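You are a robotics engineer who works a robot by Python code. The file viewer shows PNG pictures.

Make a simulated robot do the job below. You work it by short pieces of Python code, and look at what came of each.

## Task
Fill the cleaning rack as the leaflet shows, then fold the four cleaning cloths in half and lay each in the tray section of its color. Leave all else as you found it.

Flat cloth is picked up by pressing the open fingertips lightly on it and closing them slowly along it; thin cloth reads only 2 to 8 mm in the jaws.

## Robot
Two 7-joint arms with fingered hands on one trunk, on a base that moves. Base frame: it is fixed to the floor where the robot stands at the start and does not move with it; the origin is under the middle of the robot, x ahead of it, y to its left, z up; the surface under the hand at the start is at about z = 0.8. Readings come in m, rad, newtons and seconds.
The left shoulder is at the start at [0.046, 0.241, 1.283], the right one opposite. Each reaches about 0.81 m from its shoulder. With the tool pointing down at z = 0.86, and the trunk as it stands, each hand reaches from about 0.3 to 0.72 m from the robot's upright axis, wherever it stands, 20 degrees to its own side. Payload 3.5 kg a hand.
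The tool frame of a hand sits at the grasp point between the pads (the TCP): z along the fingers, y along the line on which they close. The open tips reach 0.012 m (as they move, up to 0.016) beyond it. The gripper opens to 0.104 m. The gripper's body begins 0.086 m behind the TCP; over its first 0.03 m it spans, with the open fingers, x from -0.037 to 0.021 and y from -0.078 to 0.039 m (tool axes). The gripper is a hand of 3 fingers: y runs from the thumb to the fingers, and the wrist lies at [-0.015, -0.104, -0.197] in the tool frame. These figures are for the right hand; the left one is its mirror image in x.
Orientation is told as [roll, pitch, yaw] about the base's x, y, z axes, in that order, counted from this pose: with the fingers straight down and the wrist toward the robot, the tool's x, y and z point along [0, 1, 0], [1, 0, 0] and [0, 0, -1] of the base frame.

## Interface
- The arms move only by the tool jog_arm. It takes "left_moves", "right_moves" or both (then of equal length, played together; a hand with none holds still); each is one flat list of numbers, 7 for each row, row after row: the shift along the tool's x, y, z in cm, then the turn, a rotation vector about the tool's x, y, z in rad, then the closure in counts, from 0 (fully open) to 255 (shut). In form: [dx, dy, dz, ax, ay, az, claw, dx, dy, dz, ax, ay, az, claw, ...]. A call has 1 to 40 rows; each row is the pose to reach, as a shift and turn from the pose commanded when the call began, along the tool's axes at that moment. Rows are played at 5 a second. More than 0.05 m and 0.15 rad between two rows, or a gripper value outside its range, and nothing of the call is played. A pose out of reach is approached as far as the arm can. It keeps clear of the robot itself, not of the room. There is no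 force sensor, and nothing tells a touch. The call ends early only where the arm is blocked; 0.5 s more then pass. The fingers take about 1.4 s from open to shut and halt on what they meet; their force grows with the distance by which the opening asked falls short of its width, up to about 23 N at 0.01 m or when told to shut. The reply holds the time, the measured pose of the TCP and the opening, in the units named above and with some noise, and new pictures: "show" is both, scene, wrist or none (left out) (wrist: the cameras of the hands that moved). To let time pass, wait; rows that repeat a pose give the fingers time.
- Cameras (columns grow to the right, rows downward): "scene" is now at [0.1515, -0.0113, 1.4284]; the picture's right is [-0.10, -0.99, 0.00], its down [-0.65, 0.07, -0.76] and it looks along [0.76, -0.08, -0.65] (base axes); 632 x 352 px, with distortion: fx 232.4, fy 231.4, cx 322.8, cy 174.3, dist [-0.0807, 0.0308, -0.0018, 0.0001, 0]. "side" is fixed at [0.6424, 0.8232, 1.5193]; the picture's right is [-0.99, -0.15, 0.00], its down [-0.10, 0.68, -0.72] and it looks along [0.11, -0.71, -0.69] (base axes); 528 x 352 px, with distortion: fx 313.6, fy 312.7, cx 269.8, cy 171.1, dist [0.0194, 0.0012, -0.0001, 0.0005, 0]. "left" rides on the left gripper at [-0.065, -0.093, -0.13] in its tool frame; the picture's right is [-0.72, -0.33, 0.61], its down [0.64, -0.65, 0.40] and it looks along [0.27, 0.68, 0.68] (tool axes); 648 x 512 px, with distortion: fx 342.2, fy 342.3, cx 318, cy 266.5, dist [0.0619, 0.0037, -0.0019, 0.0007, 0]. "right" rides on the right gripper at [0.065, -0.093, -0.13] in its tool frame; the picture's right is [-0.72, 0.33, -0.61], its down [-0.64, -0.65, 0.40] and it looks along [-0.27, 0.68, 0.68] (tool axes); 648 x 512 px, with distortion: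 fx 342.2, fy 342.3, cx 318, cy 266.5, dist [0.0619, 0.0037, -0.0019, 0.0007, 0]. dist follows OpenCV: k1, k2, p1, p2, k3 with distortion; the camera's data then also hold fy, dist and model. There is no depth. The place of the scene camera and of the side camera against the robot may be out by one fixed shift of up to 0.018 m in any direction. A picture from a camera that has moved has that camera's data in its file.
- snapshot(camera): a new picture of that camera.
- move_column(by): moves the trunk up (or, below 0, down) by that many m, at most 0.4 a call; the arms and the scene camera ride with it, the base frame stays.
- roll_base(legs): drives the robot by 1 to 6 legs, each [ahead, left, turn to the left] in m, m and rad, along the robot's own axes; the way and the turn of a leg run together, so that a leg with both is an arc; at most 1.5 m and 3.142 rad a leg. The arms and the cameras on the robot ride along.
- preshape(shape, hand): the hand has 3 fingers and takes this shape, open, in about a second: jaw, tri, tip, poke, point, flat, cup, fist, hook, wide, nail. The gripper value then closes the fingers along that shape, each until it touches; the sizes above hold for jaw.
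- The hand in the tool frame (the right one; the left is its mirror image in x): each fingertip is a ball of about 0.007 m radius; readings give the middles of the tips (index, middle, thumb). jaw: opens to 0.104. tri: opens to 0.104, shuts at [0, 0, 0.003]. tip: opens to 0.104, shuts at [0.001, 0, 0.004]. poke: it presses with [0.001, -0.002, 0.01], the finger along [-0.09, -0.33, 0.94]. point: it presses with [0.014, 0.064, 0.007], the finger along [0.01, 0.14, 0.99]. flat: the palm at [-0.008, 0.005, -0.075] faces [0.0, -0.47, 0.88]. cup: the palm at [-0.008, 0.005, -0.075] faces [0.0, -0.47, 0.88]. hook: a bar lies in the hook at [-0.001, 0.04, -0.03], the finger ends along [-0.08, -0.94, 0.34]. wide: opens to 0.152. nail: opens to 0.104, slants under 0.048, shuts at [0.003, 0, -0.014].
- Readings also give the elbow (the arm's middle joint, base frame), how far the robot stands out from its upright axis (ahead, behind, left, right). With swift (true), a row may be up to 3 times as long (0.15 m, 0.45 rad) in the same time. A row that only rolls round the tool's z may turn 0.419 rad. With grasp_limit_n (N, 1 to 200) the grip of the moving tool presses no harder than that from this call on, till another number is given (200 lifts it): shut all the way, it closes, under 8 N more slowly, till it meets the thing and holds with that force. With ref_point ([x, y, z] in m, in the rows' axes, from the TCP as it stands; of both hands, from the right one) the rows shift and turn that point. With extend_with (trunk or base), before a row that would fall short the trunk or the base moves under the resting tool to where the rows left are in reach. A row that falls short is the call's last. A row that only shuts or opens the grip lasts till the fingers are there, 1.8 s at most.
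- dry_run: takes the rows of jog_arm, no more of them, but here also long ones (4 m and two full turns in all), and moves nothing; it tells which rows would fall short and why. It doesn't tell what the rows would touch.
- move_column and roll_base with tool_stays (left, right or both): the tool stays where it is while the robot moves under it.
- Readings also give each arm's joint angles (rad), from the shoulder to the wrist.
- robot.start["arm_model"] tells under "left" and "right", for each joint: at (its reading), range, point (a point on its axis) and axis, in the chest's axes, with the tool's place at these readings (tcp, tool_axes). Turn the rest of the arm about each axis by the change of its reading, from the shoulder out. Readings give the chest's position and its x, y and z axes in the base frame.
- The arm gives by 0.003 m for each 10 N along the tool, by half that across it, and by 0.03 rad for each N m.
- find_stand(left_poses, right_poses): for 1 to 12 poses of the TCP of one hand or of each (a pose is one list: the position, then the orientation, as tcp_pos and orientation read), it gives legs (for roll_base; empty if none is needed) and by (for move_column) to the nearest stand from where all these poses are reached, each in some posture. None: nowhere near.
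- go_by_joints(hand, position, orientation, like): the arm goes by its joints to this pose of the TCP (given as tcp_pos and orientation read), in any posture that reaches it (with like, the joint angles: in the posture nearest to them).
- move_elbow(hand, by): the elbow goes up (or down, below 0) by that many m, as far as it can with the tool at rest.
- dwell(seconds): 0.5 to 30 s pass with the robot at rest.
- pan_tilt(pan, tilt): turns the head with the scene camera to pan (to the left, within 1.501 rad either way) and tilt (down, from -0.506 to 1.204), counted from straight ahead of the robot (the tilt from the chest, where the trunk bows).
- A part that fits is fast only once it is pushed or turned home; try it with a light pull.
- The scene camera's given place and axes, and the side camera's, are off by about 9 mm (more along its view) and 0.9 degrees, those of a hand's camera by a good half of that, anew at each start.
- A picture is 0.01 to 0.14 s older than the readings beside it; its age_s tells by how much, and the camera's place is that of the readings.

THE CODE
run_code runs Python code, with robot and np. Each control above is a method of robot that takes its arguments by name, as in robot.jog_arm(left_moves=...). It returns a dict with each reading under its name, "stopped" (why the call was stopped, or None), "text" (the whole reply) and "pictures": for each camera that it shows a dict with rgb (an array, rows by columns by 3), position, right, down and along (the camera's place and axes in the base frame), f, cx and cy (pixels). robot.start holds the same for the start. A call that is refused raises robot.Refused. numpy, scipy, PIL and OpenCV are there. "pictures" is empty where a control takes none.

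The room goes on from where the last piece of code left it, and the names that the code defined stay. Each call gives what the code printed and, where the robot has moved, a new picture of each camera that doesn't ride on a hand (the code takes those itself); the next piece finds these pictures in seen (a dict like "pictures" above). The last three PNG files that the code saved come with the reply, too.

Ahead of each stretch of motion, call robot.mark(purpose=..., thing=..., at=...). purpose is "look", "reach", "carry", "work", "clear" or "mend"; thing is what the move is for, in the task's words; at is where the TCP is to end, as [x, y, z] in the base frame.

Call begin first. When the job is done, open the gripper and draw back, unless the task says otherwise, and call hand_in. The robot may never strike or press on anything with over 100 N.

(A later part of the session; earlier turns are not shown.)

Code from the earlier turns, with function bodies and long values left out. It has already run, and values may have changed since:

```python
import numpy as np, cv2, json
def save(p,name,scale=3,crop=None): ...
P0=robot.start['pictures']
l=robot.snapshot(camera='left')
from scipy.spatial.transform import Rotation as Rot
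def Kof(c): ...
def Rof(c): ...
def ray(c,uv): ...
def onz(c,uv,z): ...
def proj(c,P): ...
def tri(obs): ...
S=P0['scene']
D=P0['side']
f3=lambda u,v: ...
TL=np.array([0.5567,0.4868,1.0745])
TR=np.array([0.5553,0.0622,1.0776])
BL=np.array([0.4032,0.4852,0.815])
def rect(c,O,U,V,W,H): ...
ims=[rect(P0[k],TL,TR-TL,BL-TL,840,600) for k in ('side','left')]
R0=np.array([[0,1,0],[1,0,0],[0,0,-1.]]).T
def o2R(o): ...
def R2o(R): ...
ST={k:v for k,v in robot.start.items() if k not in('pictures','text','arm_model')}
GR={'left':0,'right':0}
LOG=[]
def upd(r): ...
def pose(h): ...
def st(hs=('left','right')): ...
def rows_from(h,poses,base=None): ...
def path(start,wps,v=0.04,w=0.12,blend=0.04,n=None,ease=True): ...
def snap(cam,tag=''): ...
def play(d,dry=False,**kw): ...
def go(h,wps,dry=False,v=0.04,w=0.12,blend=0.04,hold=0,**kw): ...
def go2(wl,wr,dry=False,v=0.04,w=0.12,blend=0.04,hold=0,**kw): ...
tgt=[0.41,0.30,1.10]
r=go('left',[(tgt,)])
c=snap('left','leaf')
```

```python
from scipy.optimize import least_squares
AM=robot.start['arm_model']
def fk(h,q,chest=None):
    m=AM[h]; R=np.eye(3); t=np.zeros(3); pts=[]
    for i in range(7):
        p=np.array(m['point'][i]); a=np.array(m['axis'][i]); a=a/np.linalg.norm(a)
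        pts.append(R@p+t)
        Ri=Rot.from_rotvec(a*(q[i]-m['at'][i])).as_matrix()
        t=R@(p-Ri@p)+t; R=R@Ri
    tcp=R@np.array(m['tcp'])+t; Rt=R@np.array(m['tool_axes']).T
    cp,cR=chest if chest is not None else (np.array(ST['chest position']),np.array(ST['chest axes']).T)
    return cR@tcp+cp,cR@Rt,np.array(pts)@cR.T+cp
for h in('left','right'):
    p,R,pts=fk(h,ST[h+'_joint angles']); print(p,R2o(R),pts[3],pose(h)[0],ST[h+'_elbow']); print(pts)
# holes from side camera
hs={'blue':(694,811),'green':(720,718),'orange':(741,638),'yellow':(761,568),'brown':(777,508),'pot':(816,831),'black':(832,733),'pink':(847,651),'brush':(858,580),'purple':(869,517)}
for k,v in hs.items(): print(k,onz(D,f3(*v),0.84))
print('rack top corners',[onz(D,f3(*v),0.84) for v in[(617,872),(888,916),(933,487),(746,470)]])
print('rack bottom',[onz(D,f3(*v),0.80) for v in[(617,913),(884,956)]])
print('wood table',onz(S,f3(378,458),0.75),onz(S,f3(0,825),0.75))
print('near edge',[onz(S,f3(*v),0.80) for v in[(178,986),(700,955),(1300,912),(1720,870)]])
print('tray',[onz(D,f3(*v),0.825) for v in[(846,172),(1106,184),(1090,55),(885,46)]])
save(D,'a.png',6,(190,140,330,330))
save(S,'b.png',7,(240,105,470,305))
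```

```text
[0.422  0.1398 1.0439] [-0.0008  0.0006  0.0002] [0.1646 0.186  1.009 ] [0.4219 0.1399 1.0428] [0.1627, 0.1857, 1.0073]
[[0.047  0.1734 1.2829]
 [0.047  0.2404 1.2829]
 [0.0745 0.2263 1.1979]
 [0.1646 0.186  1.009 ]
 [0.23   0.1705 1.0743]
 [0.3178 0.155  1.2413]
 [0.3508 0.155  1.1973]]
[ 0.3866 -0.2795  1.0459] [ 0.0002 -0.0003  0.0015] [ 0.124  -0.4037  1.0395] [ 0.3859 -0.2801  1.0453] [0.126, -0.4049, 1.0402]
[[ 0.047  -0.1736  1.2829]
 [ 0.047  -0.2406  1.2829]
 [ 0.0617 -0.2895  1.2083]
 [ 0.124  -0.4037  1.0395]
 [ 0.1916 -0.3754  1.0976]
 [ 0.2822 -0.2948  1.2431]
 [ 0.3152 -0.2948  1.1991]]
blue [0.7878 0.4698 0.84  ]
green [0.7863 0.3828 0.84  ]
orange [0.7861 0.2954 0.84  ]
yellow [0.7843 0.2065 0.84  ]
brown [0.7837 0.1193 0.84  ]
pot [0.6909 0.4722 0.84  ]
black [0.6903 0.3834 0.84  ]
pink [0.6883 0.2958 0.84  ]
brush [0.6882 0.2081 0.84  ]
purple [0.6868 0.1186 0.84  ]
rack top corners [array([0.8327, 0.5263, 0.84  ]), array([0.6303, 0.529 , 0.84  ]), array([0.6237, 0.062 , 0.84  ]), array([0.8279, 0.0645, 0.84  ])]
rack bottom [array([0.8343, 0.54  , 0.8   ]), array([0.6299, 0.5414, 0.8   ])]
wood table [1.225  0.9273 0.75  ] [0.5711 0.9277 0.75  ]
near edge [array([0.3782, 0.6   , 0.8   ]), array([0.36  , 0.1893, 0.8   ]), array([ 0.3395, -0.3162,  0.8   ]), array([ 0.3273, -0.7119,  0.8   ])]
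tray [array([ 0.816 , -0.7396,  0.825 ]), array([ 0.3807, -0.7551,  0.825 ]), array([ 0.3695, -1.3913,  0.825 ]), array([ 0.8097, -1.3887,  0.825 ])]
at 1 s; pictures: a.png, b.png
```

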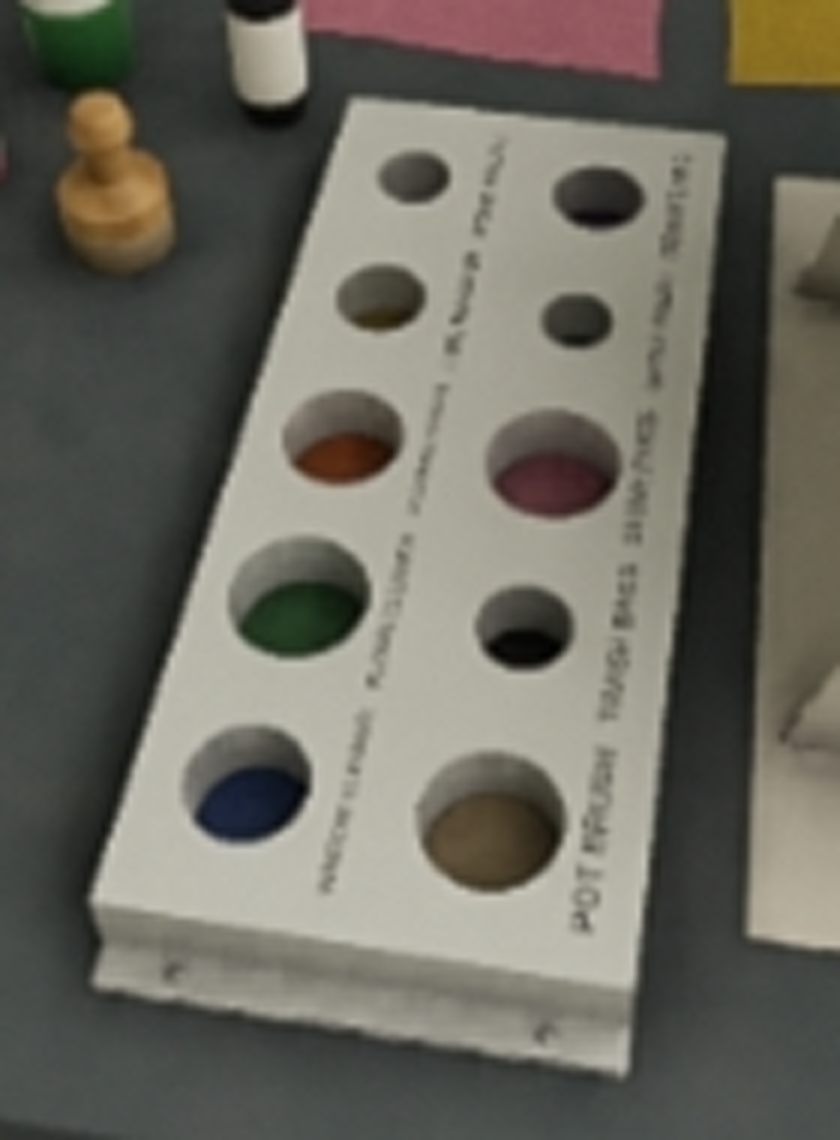

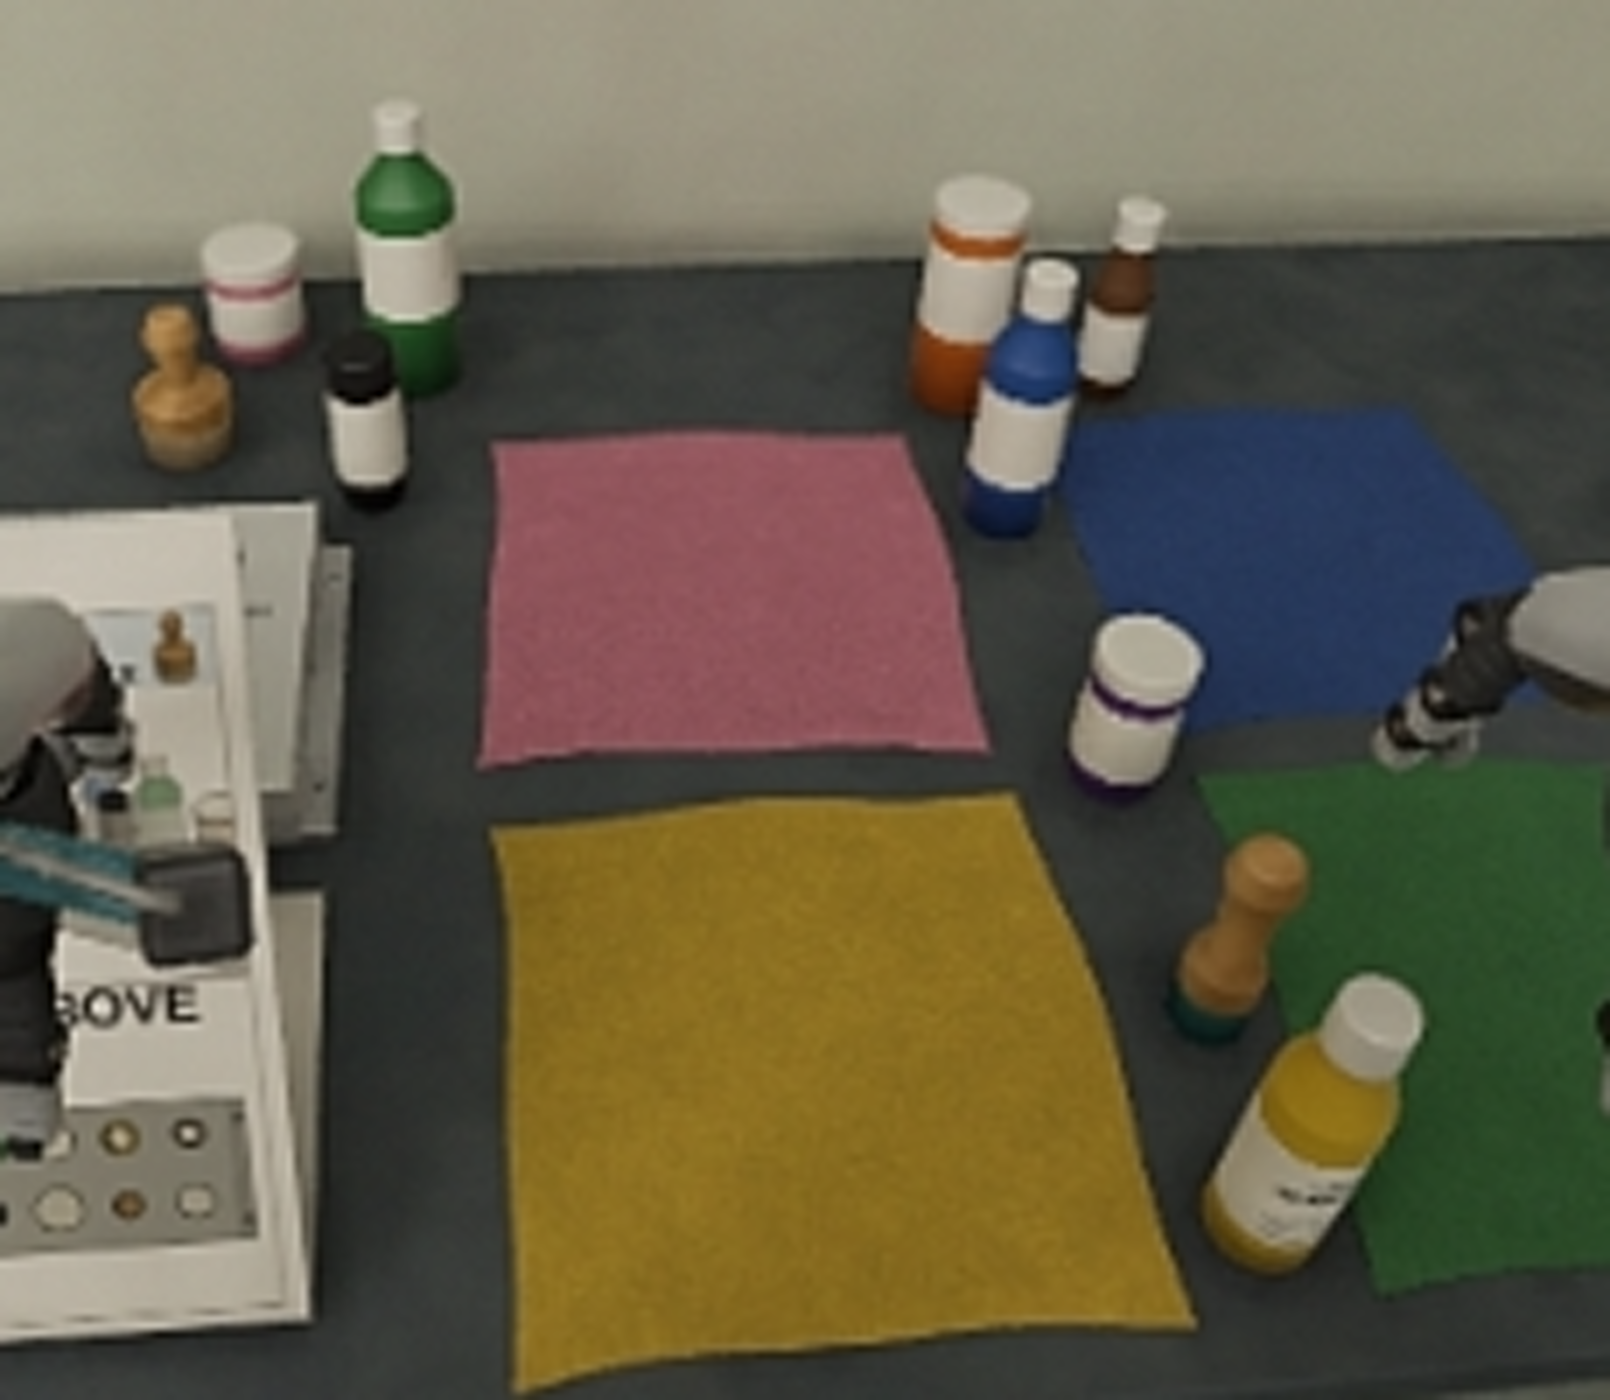

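```python
def Rz(a): return Rot.from_rotvec([0,0,a]).as_matrix()
def yawR(deg,pitch=0,roll=0): return Rz(np.radians(deg))@o2R([np.radians(roll),np.radians(pitch),0])
def chest_at(x,y,hd,dz=0,pitch=0.0735,fx=0.027):
    return np.array([x,y,0])+Rz(hd)@np.array([fx,0,1.2845+dz]),Rz(hd)@Rot.from_rotvec([0,pitch,0]).as_matrix()
def rod(a,t):
    K=np.array([[0,-a[2],a[1]],[a[2],0,-a[0]],[-a[1],a[0],0]]); return np.eye(3)+np.sin(t)*K+(1-np.cos(t))*K@K
MM={h:dict(P=np.array(AM[h]['point']),A=np.array(AM[h]['axis'])/np.linalg.norm(AM[h]['axis'],axis=1)[:,None],at=np.array(AM[h]['at']),rg=np.array(AM[h]['range']),tcp=np.array(AM[h]['tcp']),T=Rot.from_matrix(np.array(AM[h]['tool_axes']).T).as_matrix()) for h in AM}
def fkj(h,q,chest):
    m=MM[h]; R=chest[1].copy(); t=chest[0].copy(); pts=np.zeros((7,3)); ax=np.zeros((7,3))
    for i in range(7):
        p=m['P'][i]; pts[i]=R@p+t; ax[i]=R@m['A'][i]; Ri=rod(m['A'][i],q[i]-m['at'][i]); t=R@(p-Ri@p)+t; R=R@Ri
    return R@m['tcp']+t,R@m['T'],pts,ax
def swivel(h,pts):
    s,e,w=pts[1],pts[3],pts[5]; u=(w-s)/np.linalg.norm(w-s); d=np.array([0,0,-1.]); d=d-u*(d@u); d/=np.linalg.norm(d)
    o=np.cross(u,d)*(1 if h=='left' else -1); v=e-s
    return np.degrees(np.arctan2(v@o,v@d))
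def ik(h,p,R,chest,q0,sw=None,it=60):
    q=np.array(q0,float); rg=MM[h]['rg']
    for k in range(it):
        t,Rt,pts,ax=fkj(h,q,chest)
        e=np.r_[p-t,0.3*Rot.from_matrix(R@Rt.T).as_rotvec()]
        J=np.vstack([np.cross(ax,t-pts).T,0.3*ax.T])
        if sw is not None:
            s0=swivel(h,pts); Js=np.zeros(7)
            for i in range(4):
                pp=pts.copy()
                for j in(3,5):
                    if j>i: pp[j]=pts[j]+1e-4*np.cross(ax[i],pts[j]-pts[i])
                Js[i]=np.radians((swivel(h,pp)-s0+180)%360-180)/1e-4
            e=np.r_[e,0.05*np.radians((sw-s0+180)%360-180)]; J=np.vstack([J,0.05*Js])
        if np.linalg.norm(e)<2e-4: break
        dq=J.T@np.linalg.solve(J@J.T+1e-4*np.eye(len(e)),e); dq*=min(1,0.4/np.abs(dq).max())
        q=np.clip(q+dq,rg[:,0],rg[:,1])
    return q,np.linalg.norm(e[:6]),pts
def leafclear(pts,tcp):
    segs=[(pts[1],pts[3]),(pts[3],pts[5]),(pts[5],tcp)]
    P=np.vstack([a+np.linspace(0,1,15)[:,None]*(b-a) for a,b in segs])
    O=np.array([0.40,0,0.81]);U=np.array([0.156,0,0.268]);L=np.linalg.norm(U);U=U/L
    Q=O+np.clip((P-O)@U,0,L)[:,None]*U; Q[:,1]=np.clip(P[:,1],0.06,0.49)
    return np.linalg.norm(P-Q,axis=1).min()
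ITEM={'blue':(0.831,-0.327,0.955),'green':(1.005,0.007,0.972),'orange':(0.952,-0.33,0.93),'brown':(0.95,-0.43,0.92),'yellow':(0.406,-0.30,0.948),'pot':(0.94,0.146,0.88),'black':(0.883,0.035,0.895),'pink':(1.05,0.11,0.858),'brush':(0.496,-0.315,0.905),'purple':(0.635,-0.323,0.88)}
HOLE={k:onz(D,f3(*v),0.84)[:2] for k,v in hs.items()}
qs=[0.9,1.0,-1.0,1.3,0,-1.0,0]
def scan(ch,p,yaws,sws=(70,),h='left'):
    out=[]
    for y in yaws:
        for sw in sws:
            q,e,pts=ik(h,np.array(p),yawR(y),ch,qs,sw)
            mg=np.min(np.minimum(q-MM[h]['rg'][:,0],MM[h]['rg'][:,1]-q))
            if e<1e-3: out.append('%d/%d(m%.2f c%.2f)'%(y,sw,mg,leafclear(pts,np.array(p))))
    return ' '.join(out)
print(swivel('left',fk('left',ST['left_joint angles'])[2]),swivel('right',fk('right',ST['right_joint angles'])[2]))
for b in [(0.2,-0.15,-0.8,-0.05),(0.2,0.0,-0.5,0.0)]:
    ch=chest_at(*b); print(b,fkj('left',qs,ch)[2][1])
    for k,p in ITEM.items(): print(' pick',k,scan(ch,p,(-90,-60,-30,0,30,60)))
    for k,p in HOLE.items(): print(' hole',k,scan(ch,[*p,ITEM[k][2]+0.01],(30,60,90),(70,110)))
```

```text
-3.757112720473518 32.53849577531008
(0.2, -0.15, -0.8, -0.05) [ 0.4052 -0.0161  1.233 ]
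 pick blue -90/70(m0.91 c0.12) -60/70(m0.93 c0.10) -30/70(m0.69 c0.11) 0/70(m0.36 c0.13) 30/70(m0.10 c0.16)
 pick green -60/70(m0.45 c0.13) -30/70(m0.99 c0.10) 0/70(m0.88 c0.10) 30/70(m0.59 c0.10) 60/70(m0.36 c0.12)
 pick orange -60/70(m0.70 c0.15) -30/70(m0.96 c0.14) 0/70(m0.75 c0.16) 30/70(m0.33 c0.20)
 pick brown 
 pick yellow 
 pick pot -60/70(m0.34 c0.09) -30/70(m0.77 c0.04) 0/70(m0.69 c0.02) 30/70(m0.82 c0.03) 60/70(m0.52 c0.05)
 pick black -90/70(m0.60 c0.07) -60/70(m0.75 c0.03) -30/70(m0.62 c0.02) 0/70(m0.66 c0.01) 30/70(m0.52 c0.02) 60/70(m0.20 c0.05)
 pick pink 30/70(m0.31 c0.10)
 pick brush -90/70(m0.08 c0.07) -60/70(m0.04 c0.10)
 pick purple -90/70(m0.48 c0.05) -60/70(m0.35 c0.06) -30/70(m0.35 c0.08) 0/70(m0.05 c0.12)
 hole blue 30/70(m0.07 c0.08) 30/110(m0.30 c0.12) 60/70(m0.11 c0.08) 90/70(m0.19 c0.08)
 hole green 30/70(m0.07 c0.08) 30/110(m0.17 c0.14) 60/70(m0.11 c0.08) 60/110(m0.26 c0.15) 90/70(m0.18 c0.08) 90/110(m0.43 c0.16)
 hole orange 30/70(m0.17 c0.05) 30/110(m0.20 c0.11) 60/70(m0.23 c0.04) 60/110(m0.33 c0.12) 90/70(m0.16 c0.04) 90/110(m0.50 c0.14)
 hole yellow 30/70(m0.19 c0.06) 30/110(m0.26 c0.13) 60/70(m0.25 c0.05) 60/110(m0.43 c0.14) 90/110(m0.39 c0.16)
 hole brown 30/70(m0.31 c0.03) 30/110(m0.31 c0.12) 60/70(m0.11 c0.02) 60/110(m0.40 c0.14) 90/110(m0.32 c0.17)
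 hole pot 30/70(m0.15 c0.01) 60/70(m0.18 c0.01) 90/70(m0.22 c0.02)
 hole black 30/70(m0.15 c0.02) 60/70(m0.17 c0.02) 90/70(m0.21 c0.02)
 hole pink 30/70(m0.21 c0.00) 60/70(m0.24 c0.01) 90/70(m0.26 c0.00)
 hole brush 30/70(m0.17 c0.03) 60/70(m0.20 c0.03) 60/110(m0.20 c0.07) 90/110(m0.32 c0.10)
 hole purple 30/70(m0.07 c0.01) 30/110(m0.07 c0.03) 60/70(m0.12 c0.00) 60/110(m0.12 c0.06) 90/110(m0.14 c0.10)
(0.2, 0.0, -0.5, 0.0) [0.3565 0.1886 1.283 ]
 pick blue 
 pick green 0/70(m0.36 c0.15)
 pick orange 
 pick brown 
 pick yellow -90/70(m0.41 c0.07) -60/70(m0.28 c0.08) -30/70(m0.10 c0.12)
 pick pot -30/70(m0.92 c0.08) 0/70(m1.09 c0.07) 30/70(m0.80 c0.08) 60/70(m0.56 c0.10)
 pick black -90/70(m0.47 c0.12) -60/70(m1.05 c0.08) -30/70(m1.14 c0.07) 0/70(m0.85 c0.07) 30/70(m0.54 c0.08) 60/70(m0.36 c0.10)
 pick pink 
 pick brush -90/70(m0.48 c0.06) -60/70(m0.40 c0.06) -30/70(m0.23 c0.09) 0/70(m0.03 c0.14)
 pick purple -90/70(m0.44 c0.07) -60/70(m0.44 c0.06) -30/70(m0.31 c0.07) 0/70(m0.06 c0.13)
 hole blue 30/70(m0.54 c0.08) 30/110(m0.69 c0.13) 60/70(m0.51 c0.08) 60/110(m0.79 c0.15) 90/70(m0.21 c0.08) 90/110(m0.54 c0.16)
 hole green 30/70(m0.60 c0.09) 30/110(m0.60 c0.15) 60/70(m0.29 c0.09) 60/110(m0.66 c0.17) 90/70(m0.02 c0.09) 90/110(m0.12 c0.19)
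 hole orange 30/70(m0.54 c0.06) 30/110(m0.54 c0.13) 60/70(m0.21 c0.06) 60/110(m0.44 c0.15) 90/110(m0.38 c0.18)
 hole yellow 30/70(m0.35 c0.06) 30/110(m0.29 c0.15) 60/70(m0.04 c0.07) 60/110(m0.43 c0.17) 90/110(m0.28 c0.20)
 hole brown 30/70(m0.28 c0.05) 30/110(m0.47 c0.14) 60/70(m0.02 c0.07) 60/110(m0.41 c0.17) 90/110(m0.18 c0.19)
 hole pot 30/70(m0.40 c0.01) 30/110(m0.24 c0.03) 60/70(m0.49 c0.02) 60/110(m0.17 c0.05) 90/70(m0.27 c0.02) 90/110(m0.01 c0.08)
 hole black 30/70(m0.40 c0.03) 30/110(m0.23 c0.04) 60/70(m0.37 c0.03) 60/110(m0.14 c0.06) 90/70(m0.06 c0.03) 90/110(m0.37 c0.10)
 hole pink 30/70(m0.36 c0.01) 30/110(m0.36 c0.02) 60/70(m0.26 c0.00) 60/110(m0.44 c0.05) 90/70(m0.01 c0.01) 90/110(m0.16 c0.09)
 hole brush 30/70(m0.21 c0.04) 30/110(m0.21 c0.05) 60/110(m0.30 c0.07)
 hole purple 30/70(m0.19 c0.02) 30/110(m0.35 c0.03) 60/110(m0.12 c0.07)
at 1 s; pictures: none, as the robot has not moved
```

```python
def best(ch,p,yaws,sws=(50,80,110),h='left',need=0.25):
    out=[]
    for y in yaws:
        for sw in sws:
            q,e,pts=ik(h,np.array(p),yawR(y),ch,qs,sw,it=40)
            mg=np.min(np.minimum(q-MM[h]['rg'][:,0],MM[h]['rg'][:,1]-q))
            if e<1e-3 and mg>need: out.append((round(leafclear(pts,np.array(p)),3),y,sw,round(mg,2)))
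    return ' '.join('%d/%d(m%.2f c%.2f)'%(y,sw,m,c) for c,y,sw,m in out)
for b in [(0.2,0.15,-0.5,0.05),(0.2,0.15,-0.8,0.05),(0.2,0.15,-0.8,0.15)]:
    ch=chest_at(*b); print(b,fkj('left',qs,ch)[2][1])
    for k in('green','pot','black','pink'): print(' pick',k,best(ch,ITEM[k],(-60,-30,0),(50,90)))
    for k in('blue','brown','pot','pink','purple'): print(' hole',k,best(ch,[*HOLE[k],ITEM[k][2]],(-90,-60),(50,90)))
```

```text
(0.2, 0.15, -0.5, 0.05) [0.3565 0.3386 1.333 ]
 pick green 
 pick pot -30/50(m0.47 c0.11) -30/90(m0.47 c0.14) 0/50(m0.56 c0.10) 0/90(m0.56 c0.14)
 pick black -60/50(m0.33 c0.13) -60/90(m0.33 c0.14) -30/50(m0.69 c0.09) -30/90(m0.75 c0.15) 0/50(m0.58 c0.10) 0/90(m0.64 c0.14)
 pick pink 
 hole blue -90/50(m0.37 c0.10) -90/90(m0.71 c0.17) -60/50(m0.65 c0.09) -60/90(m0.80 c0.16)
 hole brown -90/50(m0.84 c0.06) -90/90(m1.03 c0.16) -60/50(m0.99 c0.04) -60/90(m0.99 c0.15)
 hole pot -90/50(m0.42 c0.07) -90/90(m0.76 c0.11) -60/50(m0.70 c0.07) -60/90(m0.48 c0.10)
 hole pink -90/50(m0.73 c0.00) -90/90(m0.93 c0.06) -60/50(m0.72 c0.01) -60/90(m0.72 c0.04)
 hole purple -90/50(m0.91 c0.02) -90/90(m0.91 c0.11) -60/50(m0.71 c0.01) -60/90(m0.71 c0.08)
(0.2, 0.15, -0.8, 0.05) [0.4052 0.2839 1.333 ]
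 pick green -30/50(m0.29 c0.19) -30/90(m0.28 c0.20)
 pick pot -60/50(m0.74 c0.11) -60/90(m0.74 c0.16) -30/50(m1.07 c0.08) -30/90(m1.07 c0.16) 0/50(m0.98 c0.08) 0/90(m1.13 c0.16)
 pick black -60/50(m1.08 c0.09) -60/90(m1.08 c0.17) -30/50(m1.05 c0.07) -30/90(m1.22 c0.17) 0/50(m0.77 c0.08) 0/90(m0.91 c0.17)
 pick pink 
 hole blue -90/50(m0.29 c0.08) -90/90(m0.31 c0.16) -60/50(m0.56 c0.07)
 hole brown -90/50(m0.78 c0.04) -90/90(m0.95 c0.16) -60/50(m0.72 c0.03) -60/90(m0.72 c0.15)
 hole pot -90/50(m0.32 c0.04) -90/90(m0.27 c0.10) -60/50(m0.59 c0.04)
 hole pink -90/50(m0.62 c0.01) -90/90(m0.42 c0.06) -60/50(m0.62 c0.00) -60/90(m0.31 c0.03)
 hole purple -90/50(m0.67 c0.01) -90/90(m0.67 c0.11) -60/50(m0.50 c0.01) -60/90(m0.50 c0.08)
(0.2, 0.15, -0.8, 0.15) [0.4052 0.2839 1.433 ]
 pick green 
 pick pot -30/50(m0.38 c0.17) -30/90(m0.38 c0.19) 0/50(m0.56 c0.15) 0/90(m0.56 c0.19)
 pick black -60/50(m0.48 c0.17) -60/90(m0.48 c0.20) -30/50(m0.81 c0.14) -30/90(m0.81 c0.19) 0/50(m0.76 c0.14) 0/90(m0.76 c0.18)
 pick pink 
 hole blue -90/50(m0.45 c0.16) -90/90(m0.64 c0.19) -60/50(m0.72 c0.12) -60/90(m0.47 c0.17)
 hole brown -90/50(m0.97 c0.12) -90/90(m1.05 c0.19) -60/50(m1.01 c0.10) -60/90(m1.04 c0.17)
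 hole pot -90/50(m0.51 c0.08) -90/90(m0.62 c0.11) -60/50(m0.74 c0.06) -60/90(m0.45 c0.09)
 hole pink -90/50(m0.80 c0.04) -90/90(m0.73 c0.08) -60/50(m0.66 c0.02) -60/90(m0.57 c0.05)
 hole purple -90/50(m0.94 c0.06) -90/90(m1.03 c0.12) -60/50(m0.86 c0.04) -60/90(m0.86 c0.09)
at 1 s; pictures: none, as the robot has not moved
```

```python
import time
for h in('left','right'):
    t,R,pts,ax=fkj(h,np.zeros(7),(np.zeros(3),np.eye(3))); print(h,t,'\n',R,'\n',np.hstack([pts,ax]))
```

```text
left [-0.0154  0.2255 -0.8005] 
 [[ 0.      0.7987 -0.6018]
 [ 1.      0.      0.0001]
 [ 0.     -0.6018 -0.7987]] 
 [[ 0.02    0.1735  0.      0.     -1.      0.    ]
 [ 0.02    0.2405  0.      1.      0.      0.0001]
 [ 0.02    0.2405 -0.0904  0.     -0.      1.    ]
 [ 0.0487  0.2405 -0.3016 -0.     -1.     -0.    ]
 [ 0.02    0.2406 -0.3908 -0.     -0.      1.    ]
 [ 0.02    0.2405 -0.5801  0.     -1.     -0.0001]
 [ 0.02    0.2405 -0.6351 -0.     -0.0001  1.    ]]
right [-0.0152 -0.2254 -0.8003] 
 [[ 0.0001  0.7986 -0.6018]
 [ 1.     -0.0001  0.    ]
 [-0.     -0.6018 -0.7986]] 
 [[ 0.02   -0.1735  0.      0.     -1.      0.    ]
 [ 0.02   -0.2405  0.     -1.      0.      0.    ]
 [ 0.02   -0.2405 -0.0905 -0.     -0.0001 -1.    ]
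 [ 0.0488 -0.2406 -0.3016 -0.0001 -1.      0.    ]
 [ 0.0201 -0.2406 -0.3906  0.      0.     -1.    ]
 [ 0.0201 -0.2406 -0.58   -0.     -1.      0.    ]
 [ 0.02   -0.2405 -0.635  -0.     -0.     -1.    ]]
at 1 s; pictures: none, as the robot has not moved
```

```python
E0=np.array([0.0287,0,-0.3016]);F0=np.array([-0.0287,0,-0.2785]);T0=np.array([[0,0.7987,-0.6018],[1,0,0],[0,-0.6018,-0.7987]])
RG=MM['left']['rg']
def aik(h,p,R,chest,sw):
    """vectorised: p (N,3), R (N,3,3), sw (N,) deg -> q (N,7), margin, dist, points S,E,G,W (world)"""
    s=1 if h=='left' else -1; cp,cR=chest; N=len(p)
    Sh=cp+cR@np.array([0.02,0.2405*s,0]); Rw=R@T0.T
    W=p-Rw@np.array([-0.0353,-0.015*s,-0.2203]); d=np.linalg.norm(W-Sh,axis=1); u=(W-Sh)/d[:,None]
    a=np.linalg.norm(E0);b=np.linalg.norm(F0); dd=np.clip(d,0.1,a+b-1e-5)
    bend=np.pi-np.arccos((a*a+b*b-dd*dd)/(2*a*b)); q4=bend+np.arctan2(0.0287,0.3016)+np.arctan2(0.0287,0.2785)
    dn=np.array([0,0,-1.])+u*u[:,2:3]; dn/=np.linalg.norm(dn,axis=1)[:,None]; o=np.cross(u,dn)*s
    n=dn*np.cos(np.radians(sw))[:,None]+o*np.sin(np.radians(sw))[:,None]
    R4=Rot.from_rotvec(q4[:,None]*np.array([0,-1.,0])).as_matrix(); w0=E0+R4@F0; u0=w0/np.linalg.norm(w0,axis=1)[:,None]
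    n0=E0-u0*(u0@E0)[:,None]; n0/=np.linalg.norm(n0,axis=1)[:,None]+1e-12
    R3=np.stack([u,n,np.cross(u,n)],2)@np.stack([u0,n0,np.cross(u0,n0)],1)
    e=Rot.from_matrix(cR.T@R3).as_euler('YXZ'); qa=np.c_[-e[:,0],s*e[:,1],s*e[:,2]]
    wrap=lambda x:(x+np.pi)%(2*np.pi)-np.pi
    qb=np.c_[wrap(qa[:,0]+np.pi),wrap(np.pi-qa[:,1]),wrap(qa[:,2]+np.pi)]
    mg=lambda q,i:np.minimum(q-RG[i,0],RG[i,1]-q).min(1)
    i3=slice(0,3); qa=np.where((mg(qa,i3)>=np.minimum(mg(qb,i3),0))[:,None],qa,qb)
    e=Rot.from_matrix(np.transpose(R3@R4,(0,2,1))@Rw).as_euler('ZYZ')
    q=np.c_[qa,q4,s*e[:,0],-e[:,1],s*e[:,2]]
    El=Sh+R3@E0; G=El+(R3@R4)@np.array([-0.0287,0,-0.06])
    return q,mg(q,slice(0,7)),d,(np.tile(Sh,(N,1)),El,G,W)
def lclear(pts,p):
    Sh,El,G,W=pts; t=np.linspace(0,1,12)[None,:,None]
    P=np.concatenate([a[:,None]+t*(b-a)[:,None] for a,b in((Sh,El),(G,W),(W,p))],1)
    O=np.array([0.40,0,0.81]);U=np.array([0.156,0,0.268]);L=np.linalg.norm(U);U=U/L
    Q=O+np.clip((P-O)@U,0,L)[...,None]*U; Q[...,1]=np.clip(P[...,1],0.06,0.49)
    return np.linalg.norm(P-Q,axis=2).min(1)
def chest_now(): return np.array(ST['chest position']),Rot.from_matrix(np.array(ST['chest axes']).T).as_matrix()
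for h in('left','right'):
    p,R=pose(h); sw=swivel(h,fk(h,ST[h+'_joint angles'])[2]); print(aik(h,p[None],R[None],chest_now(),np.array([sw]))[0],ST[h+'_joint angles'])
import warnings; warnings.filterwarnings('ignore')
def score(h,ch,p,yaws,sws=range(30,131,10),lift=0.08):
    Y,Sw=np.meshgrid(yaws,sws);Y=Y.ravel();Sw=Sw.ravel().astype(float)
    R=Rot.from_euler('z',Y[:,None],degrees=True).as_matrix()@R0; sc=np.ones(len(Y))*9;out=None
    for dz in(0,lift):
        P=np.tile(np.array(p)+[0,0,dz],(len(Y),1)); q,m,d,pts=aik(h,P,R,ch,Sw); c=lclear(pts,P)
        sc=np.minimum.reduce([sc,m/0.35,(c-0.05)/0.06,(0.58-d)/0.025])
        if out is None: out=(m,c,d)
    i=sc.argmax(); return round(sc[i],2),int(Y[i]),int(Sw[i]),round(out[0][i],2),round(out[1][i],3),round(out[2][i],3)
FRONT=('pot','black','pink','brush','purple')
res={}
t0=time.time()
for y in np.arange(-0.35,0.36,0.07):
  for hd in(0,-15,-30,-45,-60):
    for dz in(-0.05,0.05,0.15,0.25):
        ch=chest_at(0.2,y,np.radians(hd),dz); b=(round(y,2),hd,dz)
        for k in ITEM:
            res[b,k,'pick']=score('left',ch,ITEM[k],range(-120,61,15))
            res[b,k,'hole']=score('left',ch,[*HOLE[k],ITEM[k][2]],range(-105,-59,15) if k in FRONT else range(-90,61,15))
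print(time.time()-t0)
Bs=sorted({k[0] for k in res})
for k in ITEM:
    L=sorted(Bs,key=lambda b:-min(res[b,k,'pick'][0],res[b,k,'hole'][0]))[:3]
    for b in L: print(k,[float(x) for x in b],[float(x) for x in res[b,k,'pick']],[float(x) for x in res[b,k,'hole']])
```

```text
[[ 0.3812 -0.1554 -0.2602  2.3132 -0.2514 -2.0057  0.0937]] [0.386, -0.157, -0.26, 2.313, -0.253, -2.011, 0.091]
[[ 0.2632  0.571   0.0022  2.4779  0.5396 -1.902   0.4663]] [0.267, 0.571, 0.0, 2.477, 0.541, -1.902, 0.466]
26.845433950424194
blue [-0.14, -30.0, -0.05] [1.79, 0.0, 100.0, 0.7, 0.162, 0.517] [1.61, 60.0, 130.0, 0.71, 0.15, 0.504]
blue [-0.07, -30.0, -0.05] [1.35, -30.0, 100.0, 0.58, 0.142, 0.546] [1.58, 60.0, 120.0, 0.7, 0.145, 0.46]
blue [-0.14, -30.0, 0.05] [2.16, -30.0, 90.0, 0.79, 0.193, 0.526] [1.27, 60.0, 100.0, 0.45, 0.132, 0.53]
green [-0.21, -30.0, -0.05] [1.46, 15.0, 100.0, 0.84, 0.144, 0.544] [1.6, 60.0, 120.0, 0.68, 0.152, 0.489]
green [-0.14, -30.0, -0.05] [1.44, 0.0, 100.0, 0.83, 0.145, 0.544] [1.57, 60.0, 110.0, 0.68, 0.144, 0.446]
green [0.07, -45.0, -0.05] [1.64, -15.0, 100.0, 0.82, 0.148, 0.533] [1.4, -90.0, 100.0, 0.54, 0.142, 0.491]
orange [-0.28, -30.0, -0.05] [1.56, -15.0, 30.0, 0.75, 0.193, 0.541] [1.43, 60.0, 130.0, 0.73, 0.136, 0.485]
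orange [-0.35, -30.0, -0.05] [2.39, 0.0, 90.0, 0.96, 0.221, 0.52] [1.29, 60.0, 130.0, 0.81, 0.127, 0.532]
orange [-0.35, -45.0, -0.05] [2.63, -15.0, 90.0, 1.05, 0.208, 0.47] [1.15, 60.0, 130.0, 0.47, 0.128, 0.542]
brown [-0.35, -60.0, 0.15] [1.62, -15.0, 30.0, 0.93, 0.348, 0.54] [1.14, 60.0, 30.0, 0.75, 0.118, 0.526]
brown [-0.28, -45.0, -0.05] [2.19, -15.0, 80.0, 0.95, 0.239, 0.525] [1.13, -90.0, 110.0, 0.43, 0.121, 0.552]
brown [-0.35, -30.0, -0.05] [1.09, -15.0, 30.0, 0.68, 0.278, 0.553] [1.49, 60.0, 130.0, 0.72, 0.139, 0.427]
yellow [-0.07, -45.0, 0.25] [2.12, -105.0, 60.0, 0.75, 0.18, 0.475] [1.99, 60.0, 100.0, 0.77, 0.17, 0.503]
yellow [-0.14, -30.0, 0.25] [2.02, -105.0, 60.0, 0.73, 0.176, 0.468] [1.85, 60.0, 100.0, 0.9, 0.166, 0.534]
yellow [-0.14, -45.0, 0.25] [1.71, -120.0, 30.0, 0.78, 0.157, 0.448] [1.65, 60.0, 80.0, 0.84, 0.149, 0.516]
pot [0.28, -45.0, -0.05] [1.41, -15.0, 110.0, 0.64, 0.134, 0.52] [1.28, -105.0, 110.0, 0.45, 0.176, 0.395]
pot [0.14, -30.0, -0.05] [1.29, 0.0, 110.0, 0.62, 0.128, 0.526] [1.22, -75.0, 110.0, 0.43, 0.125, 0.434]
pot [0.21, -30.0, -0.05] [1.19, -15.0, 110.0, 0.63, 0.122, 0.547] [1.38, -90.0, 70.0, 0.63, 0.133, 0.42]
black [0.21, -45.0, -0.05] [1.53, 0.0, 110.0, 0.58, 0.142, 0.499] [1.36, -105.0, 110.0, 0.54, 0.134, 0.382]
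black [0.14, -30.0, 0.05] [1.28, -15.0, 80.0, 0.82, 0.133, 0.548] [1.29, -105.0, 120.0, 0.48, 0.141, 0.469]
black [0.21, -30.0, -0.05] [1.28, -30.0, 110.0, 0.61, 0.127, 0.547] [1.34, -105.0, 100.0, 0.71, 0.131, 0.406]
pink [0.14, -60.0, -0.05] [1.12, 0.0, 100.0, 0.82, 0.118, 0.552] [0.56, -105.0, 130.0, 0.33, 0.127, 0.388]
pink [0.21, -60.0, -0.05] [0.49, -15.0, 40.0, 0.62, 0.08, 0.568] [0.92, -105.0, 130.0, 0.45, 0.145, 0.362]
pink [-0.14, -60.0, -0.05] [0.59, 30.0, 60.0, 0.66, 0.088, 0.565] [0.38, -90.0, 130.0, 0.15, 0.074, 0.563]
brush [-0.07, -30.0, 0.15] [1.67, -105.0, 80.0, 0.59, 0.152, 0.501] [1.44, -105.0, 110.0, 0.63, 0.136, 0.531]
brush [0.0, -30.0, 0.05] [1.27, -105.0, 90.0, 0.44, 0.141, 0.497] [1.32, -105.0, 120.0, 0.5, 0.147, 0.451]
brush [-0.07, -30.0, 0.05] [1.71, -120.0, 90.0, 0.65, 0.153, 0.462] [1.25, -105.0, 120.0, 0.48, 0.137, 0.475]
purple [0.07, -45.0, 0.05] [1.51, -60.0, 100.0, 0.53, 0.154, 0.538] [1.56, -105.0, 120.0, 0.7, 0.162, 0.414]
purple [0.0, -45.0, 0.15] [1.49, -60.0, 70.0, 0.63, 0.142, 0.543] [1.52, -105.0, 110.0, 0.74, 0.141, 0.488]
purple [-0.07, -30.0, 0.15] [1.39, -60.0, 70.0, 0.51, 0.137, 0.545] [1.35, -105.0, 110.0, 0.62, 0.131, 0.521]
at 1 s; pictures: none, as the robot has not moved
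```

```python
p,R=pose('left'); sws=np.arange(0,131,10.)
q,m,d,pts=aik('left',np.tile(p,(len(sws),1)),np.tile(R,(len(sws),1,1)),chest_now(),sws)
for i in range(len(sws)): print(sws[i],q[i].round(2),m[i].round(2),pts[1][i])
for y in(-0.14,-0.18,-0.22,-0.26,-0.30):
  for hd in(-30,-37,-45):
    for dz in(-0.04,0.0):
        ch=chest_at(0.2,y,np.radians(hd),dz)
        print(y,hd,dz,[(k,float(score('left',ch,ITEM[k],range(-60,31,15),range(70,111,10))[0]),float(score('left',ch,[*HOLE[k],ITEM[k][2]],range(0,61,15),range(70,111,10))[0])) for k in('blue','green','orange','brown')])
```

```text
0.0 [ 0.4  -0.1  -0.29  2.31 -0.2  -2.02  0.16] -0.01 [0.1682 0.2022 1.0078]
10.0 [ 0.45  0.05 -0.37  2.31 -0.06 -2.04  0.34] -0.03 [0.1819 0.244  1.0116]
20.0 [ 0.51  0.19 -0.46  2.31  0.08 -2.04  0.53] -0.03 [0.1964 0.2841 1.0229]
30.0 [ 0.59  0.32 -0.56  2.31  0.22 -2.02  0.71] -0.01 [0.211  0.3213 1.0414]
40.0 [ 0.68  0.45 -0.68  2.31  0.35 -1.97  0.88] 0.04 [0.2255 0.3546 1.0664]
50.0 [ 0.8   0.56 -0.82  2.31  0.46 -1.9   1.04] 0.1 [0.2393 0.383  1.0972]
60.0 [ 0.95  0.66 -0.99  2.31  0.57 -1.82  1.19] 0.18 [0.2521 0.4055 1.1329]
70.0 [ 1.13  0.73 -1.18  2.31  0.65 -1.73  1.33] 0.2 [0.2634 0.4214 1.1724]
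80.0 [ 1.33  0.77 -1.4   2.31  0.72 -1.62  1.46] 0.2 [0.2729 0.4304 1.2145]
90.0 [ 1.55  0.78 -1.63  2.31  0.78 -1.51  1.58] 0.2 [0.2803 0.4321 1.2579]
100.0 [ 1.76  0.75 -1.86  2.31  0.83 -1.39  1.69] 0.2 [0.2854 0.4265 1.3014]
110.0 [ 1.95  0.69 -2.07  2.31  0.86 -1.27  1.81] 0.2 [0.2881 0.4137 1.3435]
120.0 [ 2.11  0.61 -2.25  2.31  0.88 -1.14  1.92] 0.2 [0.2882 0.3941 1.383 ]
130.0 [ 2.24  0.5  -2.4   2.31  0.88 -1.02  2.04] 0.16 [0.2857 0.3683 1.4187]
-0.14 -30 -0.04 [('blue', 1.87, 1.3), ('green', 1.39, 1.59), ('orange', -1.05, 1.22), ('brown', -3.33, 1.09)]
-0.14 -30 0.0 [('blue', 2.18, 1.25), ('green', 1.12, 1.71), ('orange', -1.41, 1.15), ('brown', -3.68, 1.31)]
-0.14 -37 -0.04 [('blue', 1.93, 1.3), ('green', 1.74, 1.27), ('orange', 0.09, 1.21), ('brown', -2.16, 1.19)]
-0.14 -37 0.0 [('blue', 2.2, 1.37), ('green', 1.97, 1.34), ('orange', -0.28, 1.24), ('brown', -2.53, 1.28)]
-0.14 -45 -0.04 [('blue', 2.03, 0.88), ('green', 1.53, 0.69), ('orange', 1.33, 0.87), ('brown', -0.86, 0.97)]
-0.14 -45 0.0 [('blue', 2.13, 0.96), ('green', 1.95, 0.76), ('orange', 0.94, 0.99), ('brown', -1.24, 0.96)]
-0.18 -30 -0.04 [('blue', 1.99, 1.25), ('green', 1.42, 1.55), ('orange', -0.25, 1.15), ('brown', -2.37, 1.26)]
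-0.18 -30 0.0 [('blue', 2.22, 0.99), ('green', 1.15, 1.66), ('orange', -0.62, 1.09), ('brown', -2.73, 1.45)]
-0.18 -37 -0.04 [('blue', 2.07, 1.26), ('green', 1.73, 1.27), ('orange', 0.89, 1.14), ('brown', -1.21, 1.23)]
-0.18 -37 0.0 [('blue', 2.16, 1.15), ('green', 1.98, 1.34), ('orange', 0.5, 1.23), ('brown', -1.59, 1.14)]
-0.18 -45 -0.04 [('blue', 1.97, 1.08), ('green', 1.77, 0.72), ('orange', 2.12, 0.79), ('brown', 0.07, 1.05)]
-0.18 -45 0.0 [('blue', 2.11, 1.14), ('green', 2.01, 0.79), ('orange', 1.71, 0.9), ('brown', -0.33, 1.01)]
-0.22 -30 -0.04 [('blue', 2.12, 0.67), ('green', 1.39, 1.51), ('orange', 0.51, 1.09), ('brown', -1.48, 1.36)]
-0.22 -30 0.0 [('blue', 2.19, 0.36), ('green', 1.12, 1.62), ('orange', 0.13, 1.04), ('brown', -1.86, 1.46)]
-0.22 -37 -0.04 [('blue', 2.07, 0.56), ('green', 1.71, 1.31), ('orange', 1.62, 1.08), ('brown', -0.34, 1.34)]
-0.22 -37 0.0 [('blue', 2.1, 0.25), ('green', 1.89, 1.4), ('orange', 1.22, 1.19), ('brown', -0.73, 1.01)]
-0.22 -45 -0.04 [('blue', 1.8, 0.18), ('green', 1.78, 0.81), ('orange', 2.24, 0.76), ('brown', 0.92, 1.2)]
-0.22 -45 0.0 [('blue', 2.08, -0.13), ('green', 2.28, 0.89), ('orange', 2.39, 0.86), ('brown', 0.5, 1.09)]
-0.26 -30 -0.04 [('blue', 2.12, -0.55), ('green', 1.25, 1.47), ('orange', 1.18, 1.04), ('brown', -0.66, 1.23)]
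-0.26 -30 0.0 [('blue', 2.16, -0.85), ('green', 0.97, 1.37), ('orange', 0.79, 0.98), ('brown', -1.05, 1.12)]
-0.26 -37 -0.04 [('blue', 1.94, -0.72), ('green', 1.57, 1.45), ('orange', 2.26, 1.04), ('brown', 0.47, 1.21)]
-0.26 -37 0.0 [('blue', 2.03, -1.01), ('green', 1.68, 1.48), ('orange', 1.85, 1.15), ('brown', 0.06, 1.04)]
-0.26 -45 -0.04 [('blue', 1.76, -1.14), ('green', 2.1, 0.99), ('orange', 2.42, 0.78), ('brown', 1.71, 1.08)]
-0.26 -45 0.0 [('blue', 2.04, -1.43), ('green', 2.27, 1.06), ('orange', 2.74, 0.87), ('brown', 1.28, 1.12)]
-0.3 -30 -0.04 [('blue', 2.02, -1.82), ('green', 0.99, 1.02), ('orange', 1.75, 0.99), ('brown', 0.13, 1.13)]
-0.3 -30 0.0 [('blue', 2.14, -2.1), ('green', 0.72, 0.75), ('orange', 1.35, 0.81), ('brown', -0.27, 0.92)]
-0.3 -37 -0.04 [('blue', 1.78, -2.03), ('green', 1.59, 0.91), ('orange', 2.52, 1.0), ('brown', 1.25, 1.11)]
-0.3 -37 0.0 [('blue', 2.02, -2.31), ('green', 1.35, 0.64), ('orange', 2.38, 1.04), ('brown', 0.83, 1.02)]
-0.3 -45 -0.04 [('blue', 1.75, -2.5), ('green', 2.13, 0.54), ('orange', 2.56, 0.87), ('brown', 2.46, 0.93)]
-0.3 -45 0.0 [('blue', 1.92, -2.77), ('green', 1.88, 0.28), ('orange', 2.82, 0.94), ('brown', 2.01, 1.04)]
at 1 s; pictures: none, as the robot has not moved
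```

```python
def legs_to(targets):
    x,y,t=ST['robot x, y, heading']; out=[]
    for X,Y,T in targets:
        th=T-t; v=Rz(-t-th/2)[:2,:2]@np.array([X-x,Y-y])/np.sinc(th/2/np.pi)
        out.append([float(v[0]),float(v[1]),float(th)]); x,y,t=X,Y,T
    return out
def sim_legs(legs,pts,n=6):
    x,y,t=ST['robot x, y, heading']; b=np.array([x,y,0]); loc=[Rz(-t)@(np.array(p)-b) for p in pts]; out=[]
    for a,l_,th in legs:
        for i in range(n):
            b=b+Rz(t+th/n/2)@np.array([a,l_,0])/n; t+=th/n; out.append(np.concatenate([b+Rz(t)@p for p in loc]))
    return np.array(out)
legs=legs_to([(0.03,-0.15,-0.33),(0.2,-0.19,-0.66)])
print(legs); print(sim_legs(legs,[pose('left')[0]+[0.07,0.02,0],pose('right')[0],[0.283,0.43,1.27]]).round(2))
robot.mark(purpose='reach',thing='blue window cleaner bottle',at=[0.831,-0.327,0.955])
r=upd(robot.move_elbow(hand='left',by=0.26)); st()
```

```text
[[0.05327700133967783, -0.14596050357752763, -0.332], [0.16936338767031553, 0.04576400400470938, -0.33]]
[[ 0.51  0.11  1.04  0.38 -0.33  1.05  0.31  0.39  1.27]
 [ 0.52  0.06  1.04  0.37 -0.37  1.05  0.34  0.35  1.27]
 [ 0.53  0.    1.04  0.35 -0.41  1.05  0.37  0.3   1.27]
 [ 0.54 -0.05  1.04  0.34 -0.46  1.05  0.39  0.26  1.27]
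 [ 0.54 -0.11  1.04  0.32 -0.5   1.05  0.42  0.21  1.27]
 [ 0.55 -0.16  1.04  0.3  -0.54  1.05  0.44  0.16  1.27]
 [ 0.57 -0.19  1.04  0.31 -0.56  1.05  0.48  0.14  1.27]
 [ 0.6  -0.22  1.04  0.31 -0.58  1.05  0.53  0.11  1.27]
 [ 0.62 -0.26  1.04  0.32 -0.59  1.05  0.57  0.08  1.27]
 [ 0.65 -0.29  1.04  0.32 -0.61  1.05  0.61  0.05  1.27]
 [ 0.67 -0.33  1.04  0.33 -0.63  1.05  0.65  0.01  1.27]
 [ 0.68 -0.37  1.04  0.33 -0.65  1.05  0.69 -0.03  1.27]]
left [0.4218, 0.1394, 1.0427] [0.0, 0.0, 0.001] w 0.1037 elb [0.1627, 0.1857, 1.0073] q [0.386, -0.157, -0.264, 2.313, -0.255, -2.011, 0.094]
right [0.3859, -0.2802, 1.0454] [0.0, 0.001, -0.001] w 0.1037 elb [0.126, -0.4049, 1.0402] q [0.267, 0.571, 0.0, 2.477, 0.541, -1.902, 0.466]
base [0.0014, 0.002, 0.002] chest [0.027, -0.0002, 1.2845] [0.9973, 0.0, -0.0737] t 1.2
at 1 s; pictures: scene, side
```

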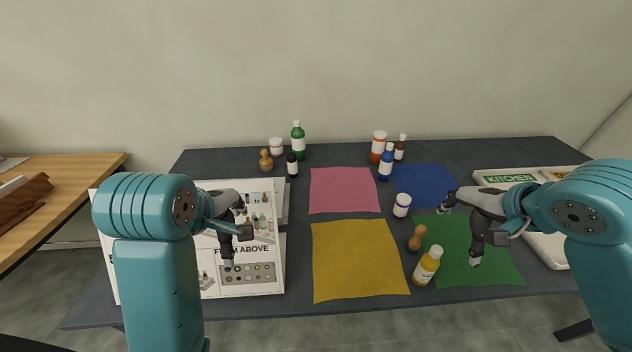

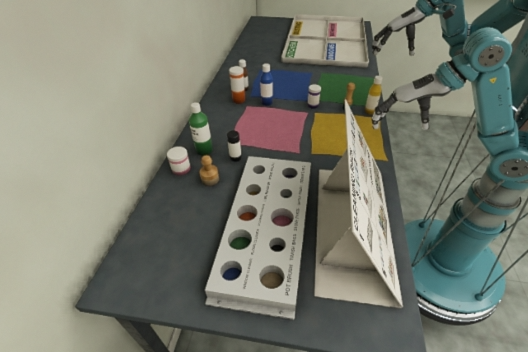

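```python
print(r['text'][-600:])
def one(h,p,R,sw,ch=None):
    q,m,d,pts=aik(h,np.array(p,float)[None],R[None],ch or chest_now(),np.array([float(sw)])); return q[0],m[0],d[0],pts
def jsim(h,q1,n=8):
    q0=np.array(ST[h+'_joint angles'])
    for t in np.linspace(0,1,n+1):
        p,R,pts,_=fkj(h,q0+t*(q1-q0),chest_now()); tip=p+R@np.array([0,0.065,0.01])
        print(p.round(3),R2o(R).round(2),'elb',pts[3].round(2),'clear',round(leafclear(pts,tip),3))
tp=np.array([0.45,0.05,1.12]); tR=yawR(0)
q1,m,d,_=one('left',tp,tR,85); print(q1,m,d); jsim('left',q1)
```

```text
p_pos: [0.3859, -0.2802, 1.0454]
right_orientation: [0.0, 0.001, -0.001]
right_grip_width: 0.1037
right_shape: jaw
right_fingertips: [[0.0055, 0.0584, 0.0023], [-0.0104, 0.0588, 0.0046], [-0.0002, -0.0595, 0.002]]
right_joint angles: [0.267, 0.571, 0.0, 2.477, 0.541, -1.902, 0.466]
right_elbow: [0.126, -0.4049, 1.0402]
trunk travel left (down, up): [-0.378, 0.376]
robot x, y, heading: [0.0014, 0.002, 0.002]
stands out: [0.498, 0.24, 0.301, 0.475]
chest position: [0.027, -0.0002, 1.2845]
chest axes: [[0.9973, 0.0, -0.0737], [0.0, 1.0, 0.0], [0.0737, 0.0, 0.9973]]
head pan, tilt: [-0.105, 0.709]
[ 1.6263  0.4377 -1.4327  2.0618  0.9668 -1.7018  1.5405] 0.30534868091288336 0.3479981242253024
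[0.422 0.139 1.044] [-0. -0.  0.] elb [0.16 0.19 1.01] clear 0.038
[0.447 0.088 1.092] [-0.04 -0.15 -0.11] elb [0.21 0.2  1.03] clear 0.045
[0.454 0.042 1.128] [-0.06 -0.24 -0.21] elb [0.24 0.22 1.05] clear 0.075
[0.45  0.007 1.147] [-0.06 -0.28 -0.3 ] elb [0.27 0.24 1.08] clear 0.115
[ 0.442 -0.015  1.152] [-0.05 -0.26 -0.35] elb [0.3  0.26 1.12] clear 0.138
[ 0.437 -0.02   1.146] [-0.03 -0.21 -0.36] elb [0.32 0.28 1.16] clear 0.138
[ 0.436 -0.009  1.135] [-0.02 -0.14 -0.3 ] elb [0.33 0.3  1.2 ] clear 0.119
[0.442 0.015 1.125] [-0.01 -0.07 -0.18] elb [0.34 0.32 1.24] clear 0.086
[0.45 0.05 1.12] [-0.  0. -0.] elb [0.33 0.34 1.28] clear 0.053
at 1 s; pictures: none, as the robot has not moved
```

```python
r=upd(robot.roll_base(legs=legs_to([(0.03,-0.15,-0.33)]))); st()
for k in ('left','right','scene','side'): snap(k,'leg1')
# ready pose: where the hand should be at the stand, expressed at the present base pose
def moved(p,R,bfrom,bto):
    A=Rz(bto[2]-bfrom[2]); return A@(np.array(p)-[bfrom[0],bfrom[1],0])+[bto[0],bto[1],0],A@R
A_=(0.2,-0.19,-0.66)
tp,tR=moved([0.76,-0.30,1.06],yawR(-10),A_,ST['robot x, y, heading']); print(tp,R2o(tR))
q1,m,d,_=one('left',tp,tR,90); print(q1,m,d); jsim('left',q1)
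save(LOG[-4],'a.png',2)
```

```text
left [0.4729, -0.1569, 1.0434] [0.001, 0.001, -0.331] w 0.1037 elb [0.2421, -0.0258, 1.0055] q [0.386, -0.157, -0.265, 2.313, -0.255, -2.011, 0.094]
right [0.3025, -0.5412, 1.0451] [-0.003, 0.0, -0.331] w 0.1037 elb [0.0102, -0.5726, 1.0397] q [0.267, 0.571, 0.0, 2.477, 0.539, -1.902, 0.466]
base [0.0283, -0.152, -0.333] chest [0.0535, -0.1602, 1.2849] [0.9432, -0.3239, -0.0736] t 3.0
[ 0.594  -0.0763  1.06  ] [0.     0.     0.1525]
[ 1.5773  0.8818 -1.5768  1.9831  0.8628 -1.551   1.6045] 0.4561357723573378 0.36609978620071015
[ 0.472 -0.157  1.045] [ 0.   -0.   -0.33] elb [ 0.24 -0.03  1.01] clear 0.228
[ 0.489 -0.2    1.083] [ 0.01 -0.15 -0.42] elb [ 0.29 -0.01  1.03] clear 0.213
[ 0.495 -0.232  1.104] [ 0.04 -0.23 -0.5 ] elb [0.34 0.01 1.05] clear 0.181
[ 0.498 -0.249  1.108] [ 0.06 -0.25 -0.55] elb [0.38 0.04 1.08] clear 0.16
[ 0.507 -0.246  1.099] [ 0.08 -0.23 -0.54] elb [0.4  0.06 1.12] clear 0.151
[ 0.524 -0.225  1.085] [ 0.09 -0.18 -0.47] elb [0.42 0.09 1.16] clear 0.154
[ 0.548 -0.187  1.072] [ 0.08 -0.12 -0.32] elb [0.43 0.13 1.2 ] clear 0.172
[ 0.573 -0.136  1.063] [ 0.05 -0.06 -0.11] elb [0.43 0.16 1.24] clear 0.201
[ 0.594 -0.076  1.06 ] [-0.    0.    0.15] elb [0.42 0.19 1.27] clear 0.144
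at 3 s; pictures: scene, side, a.png
```

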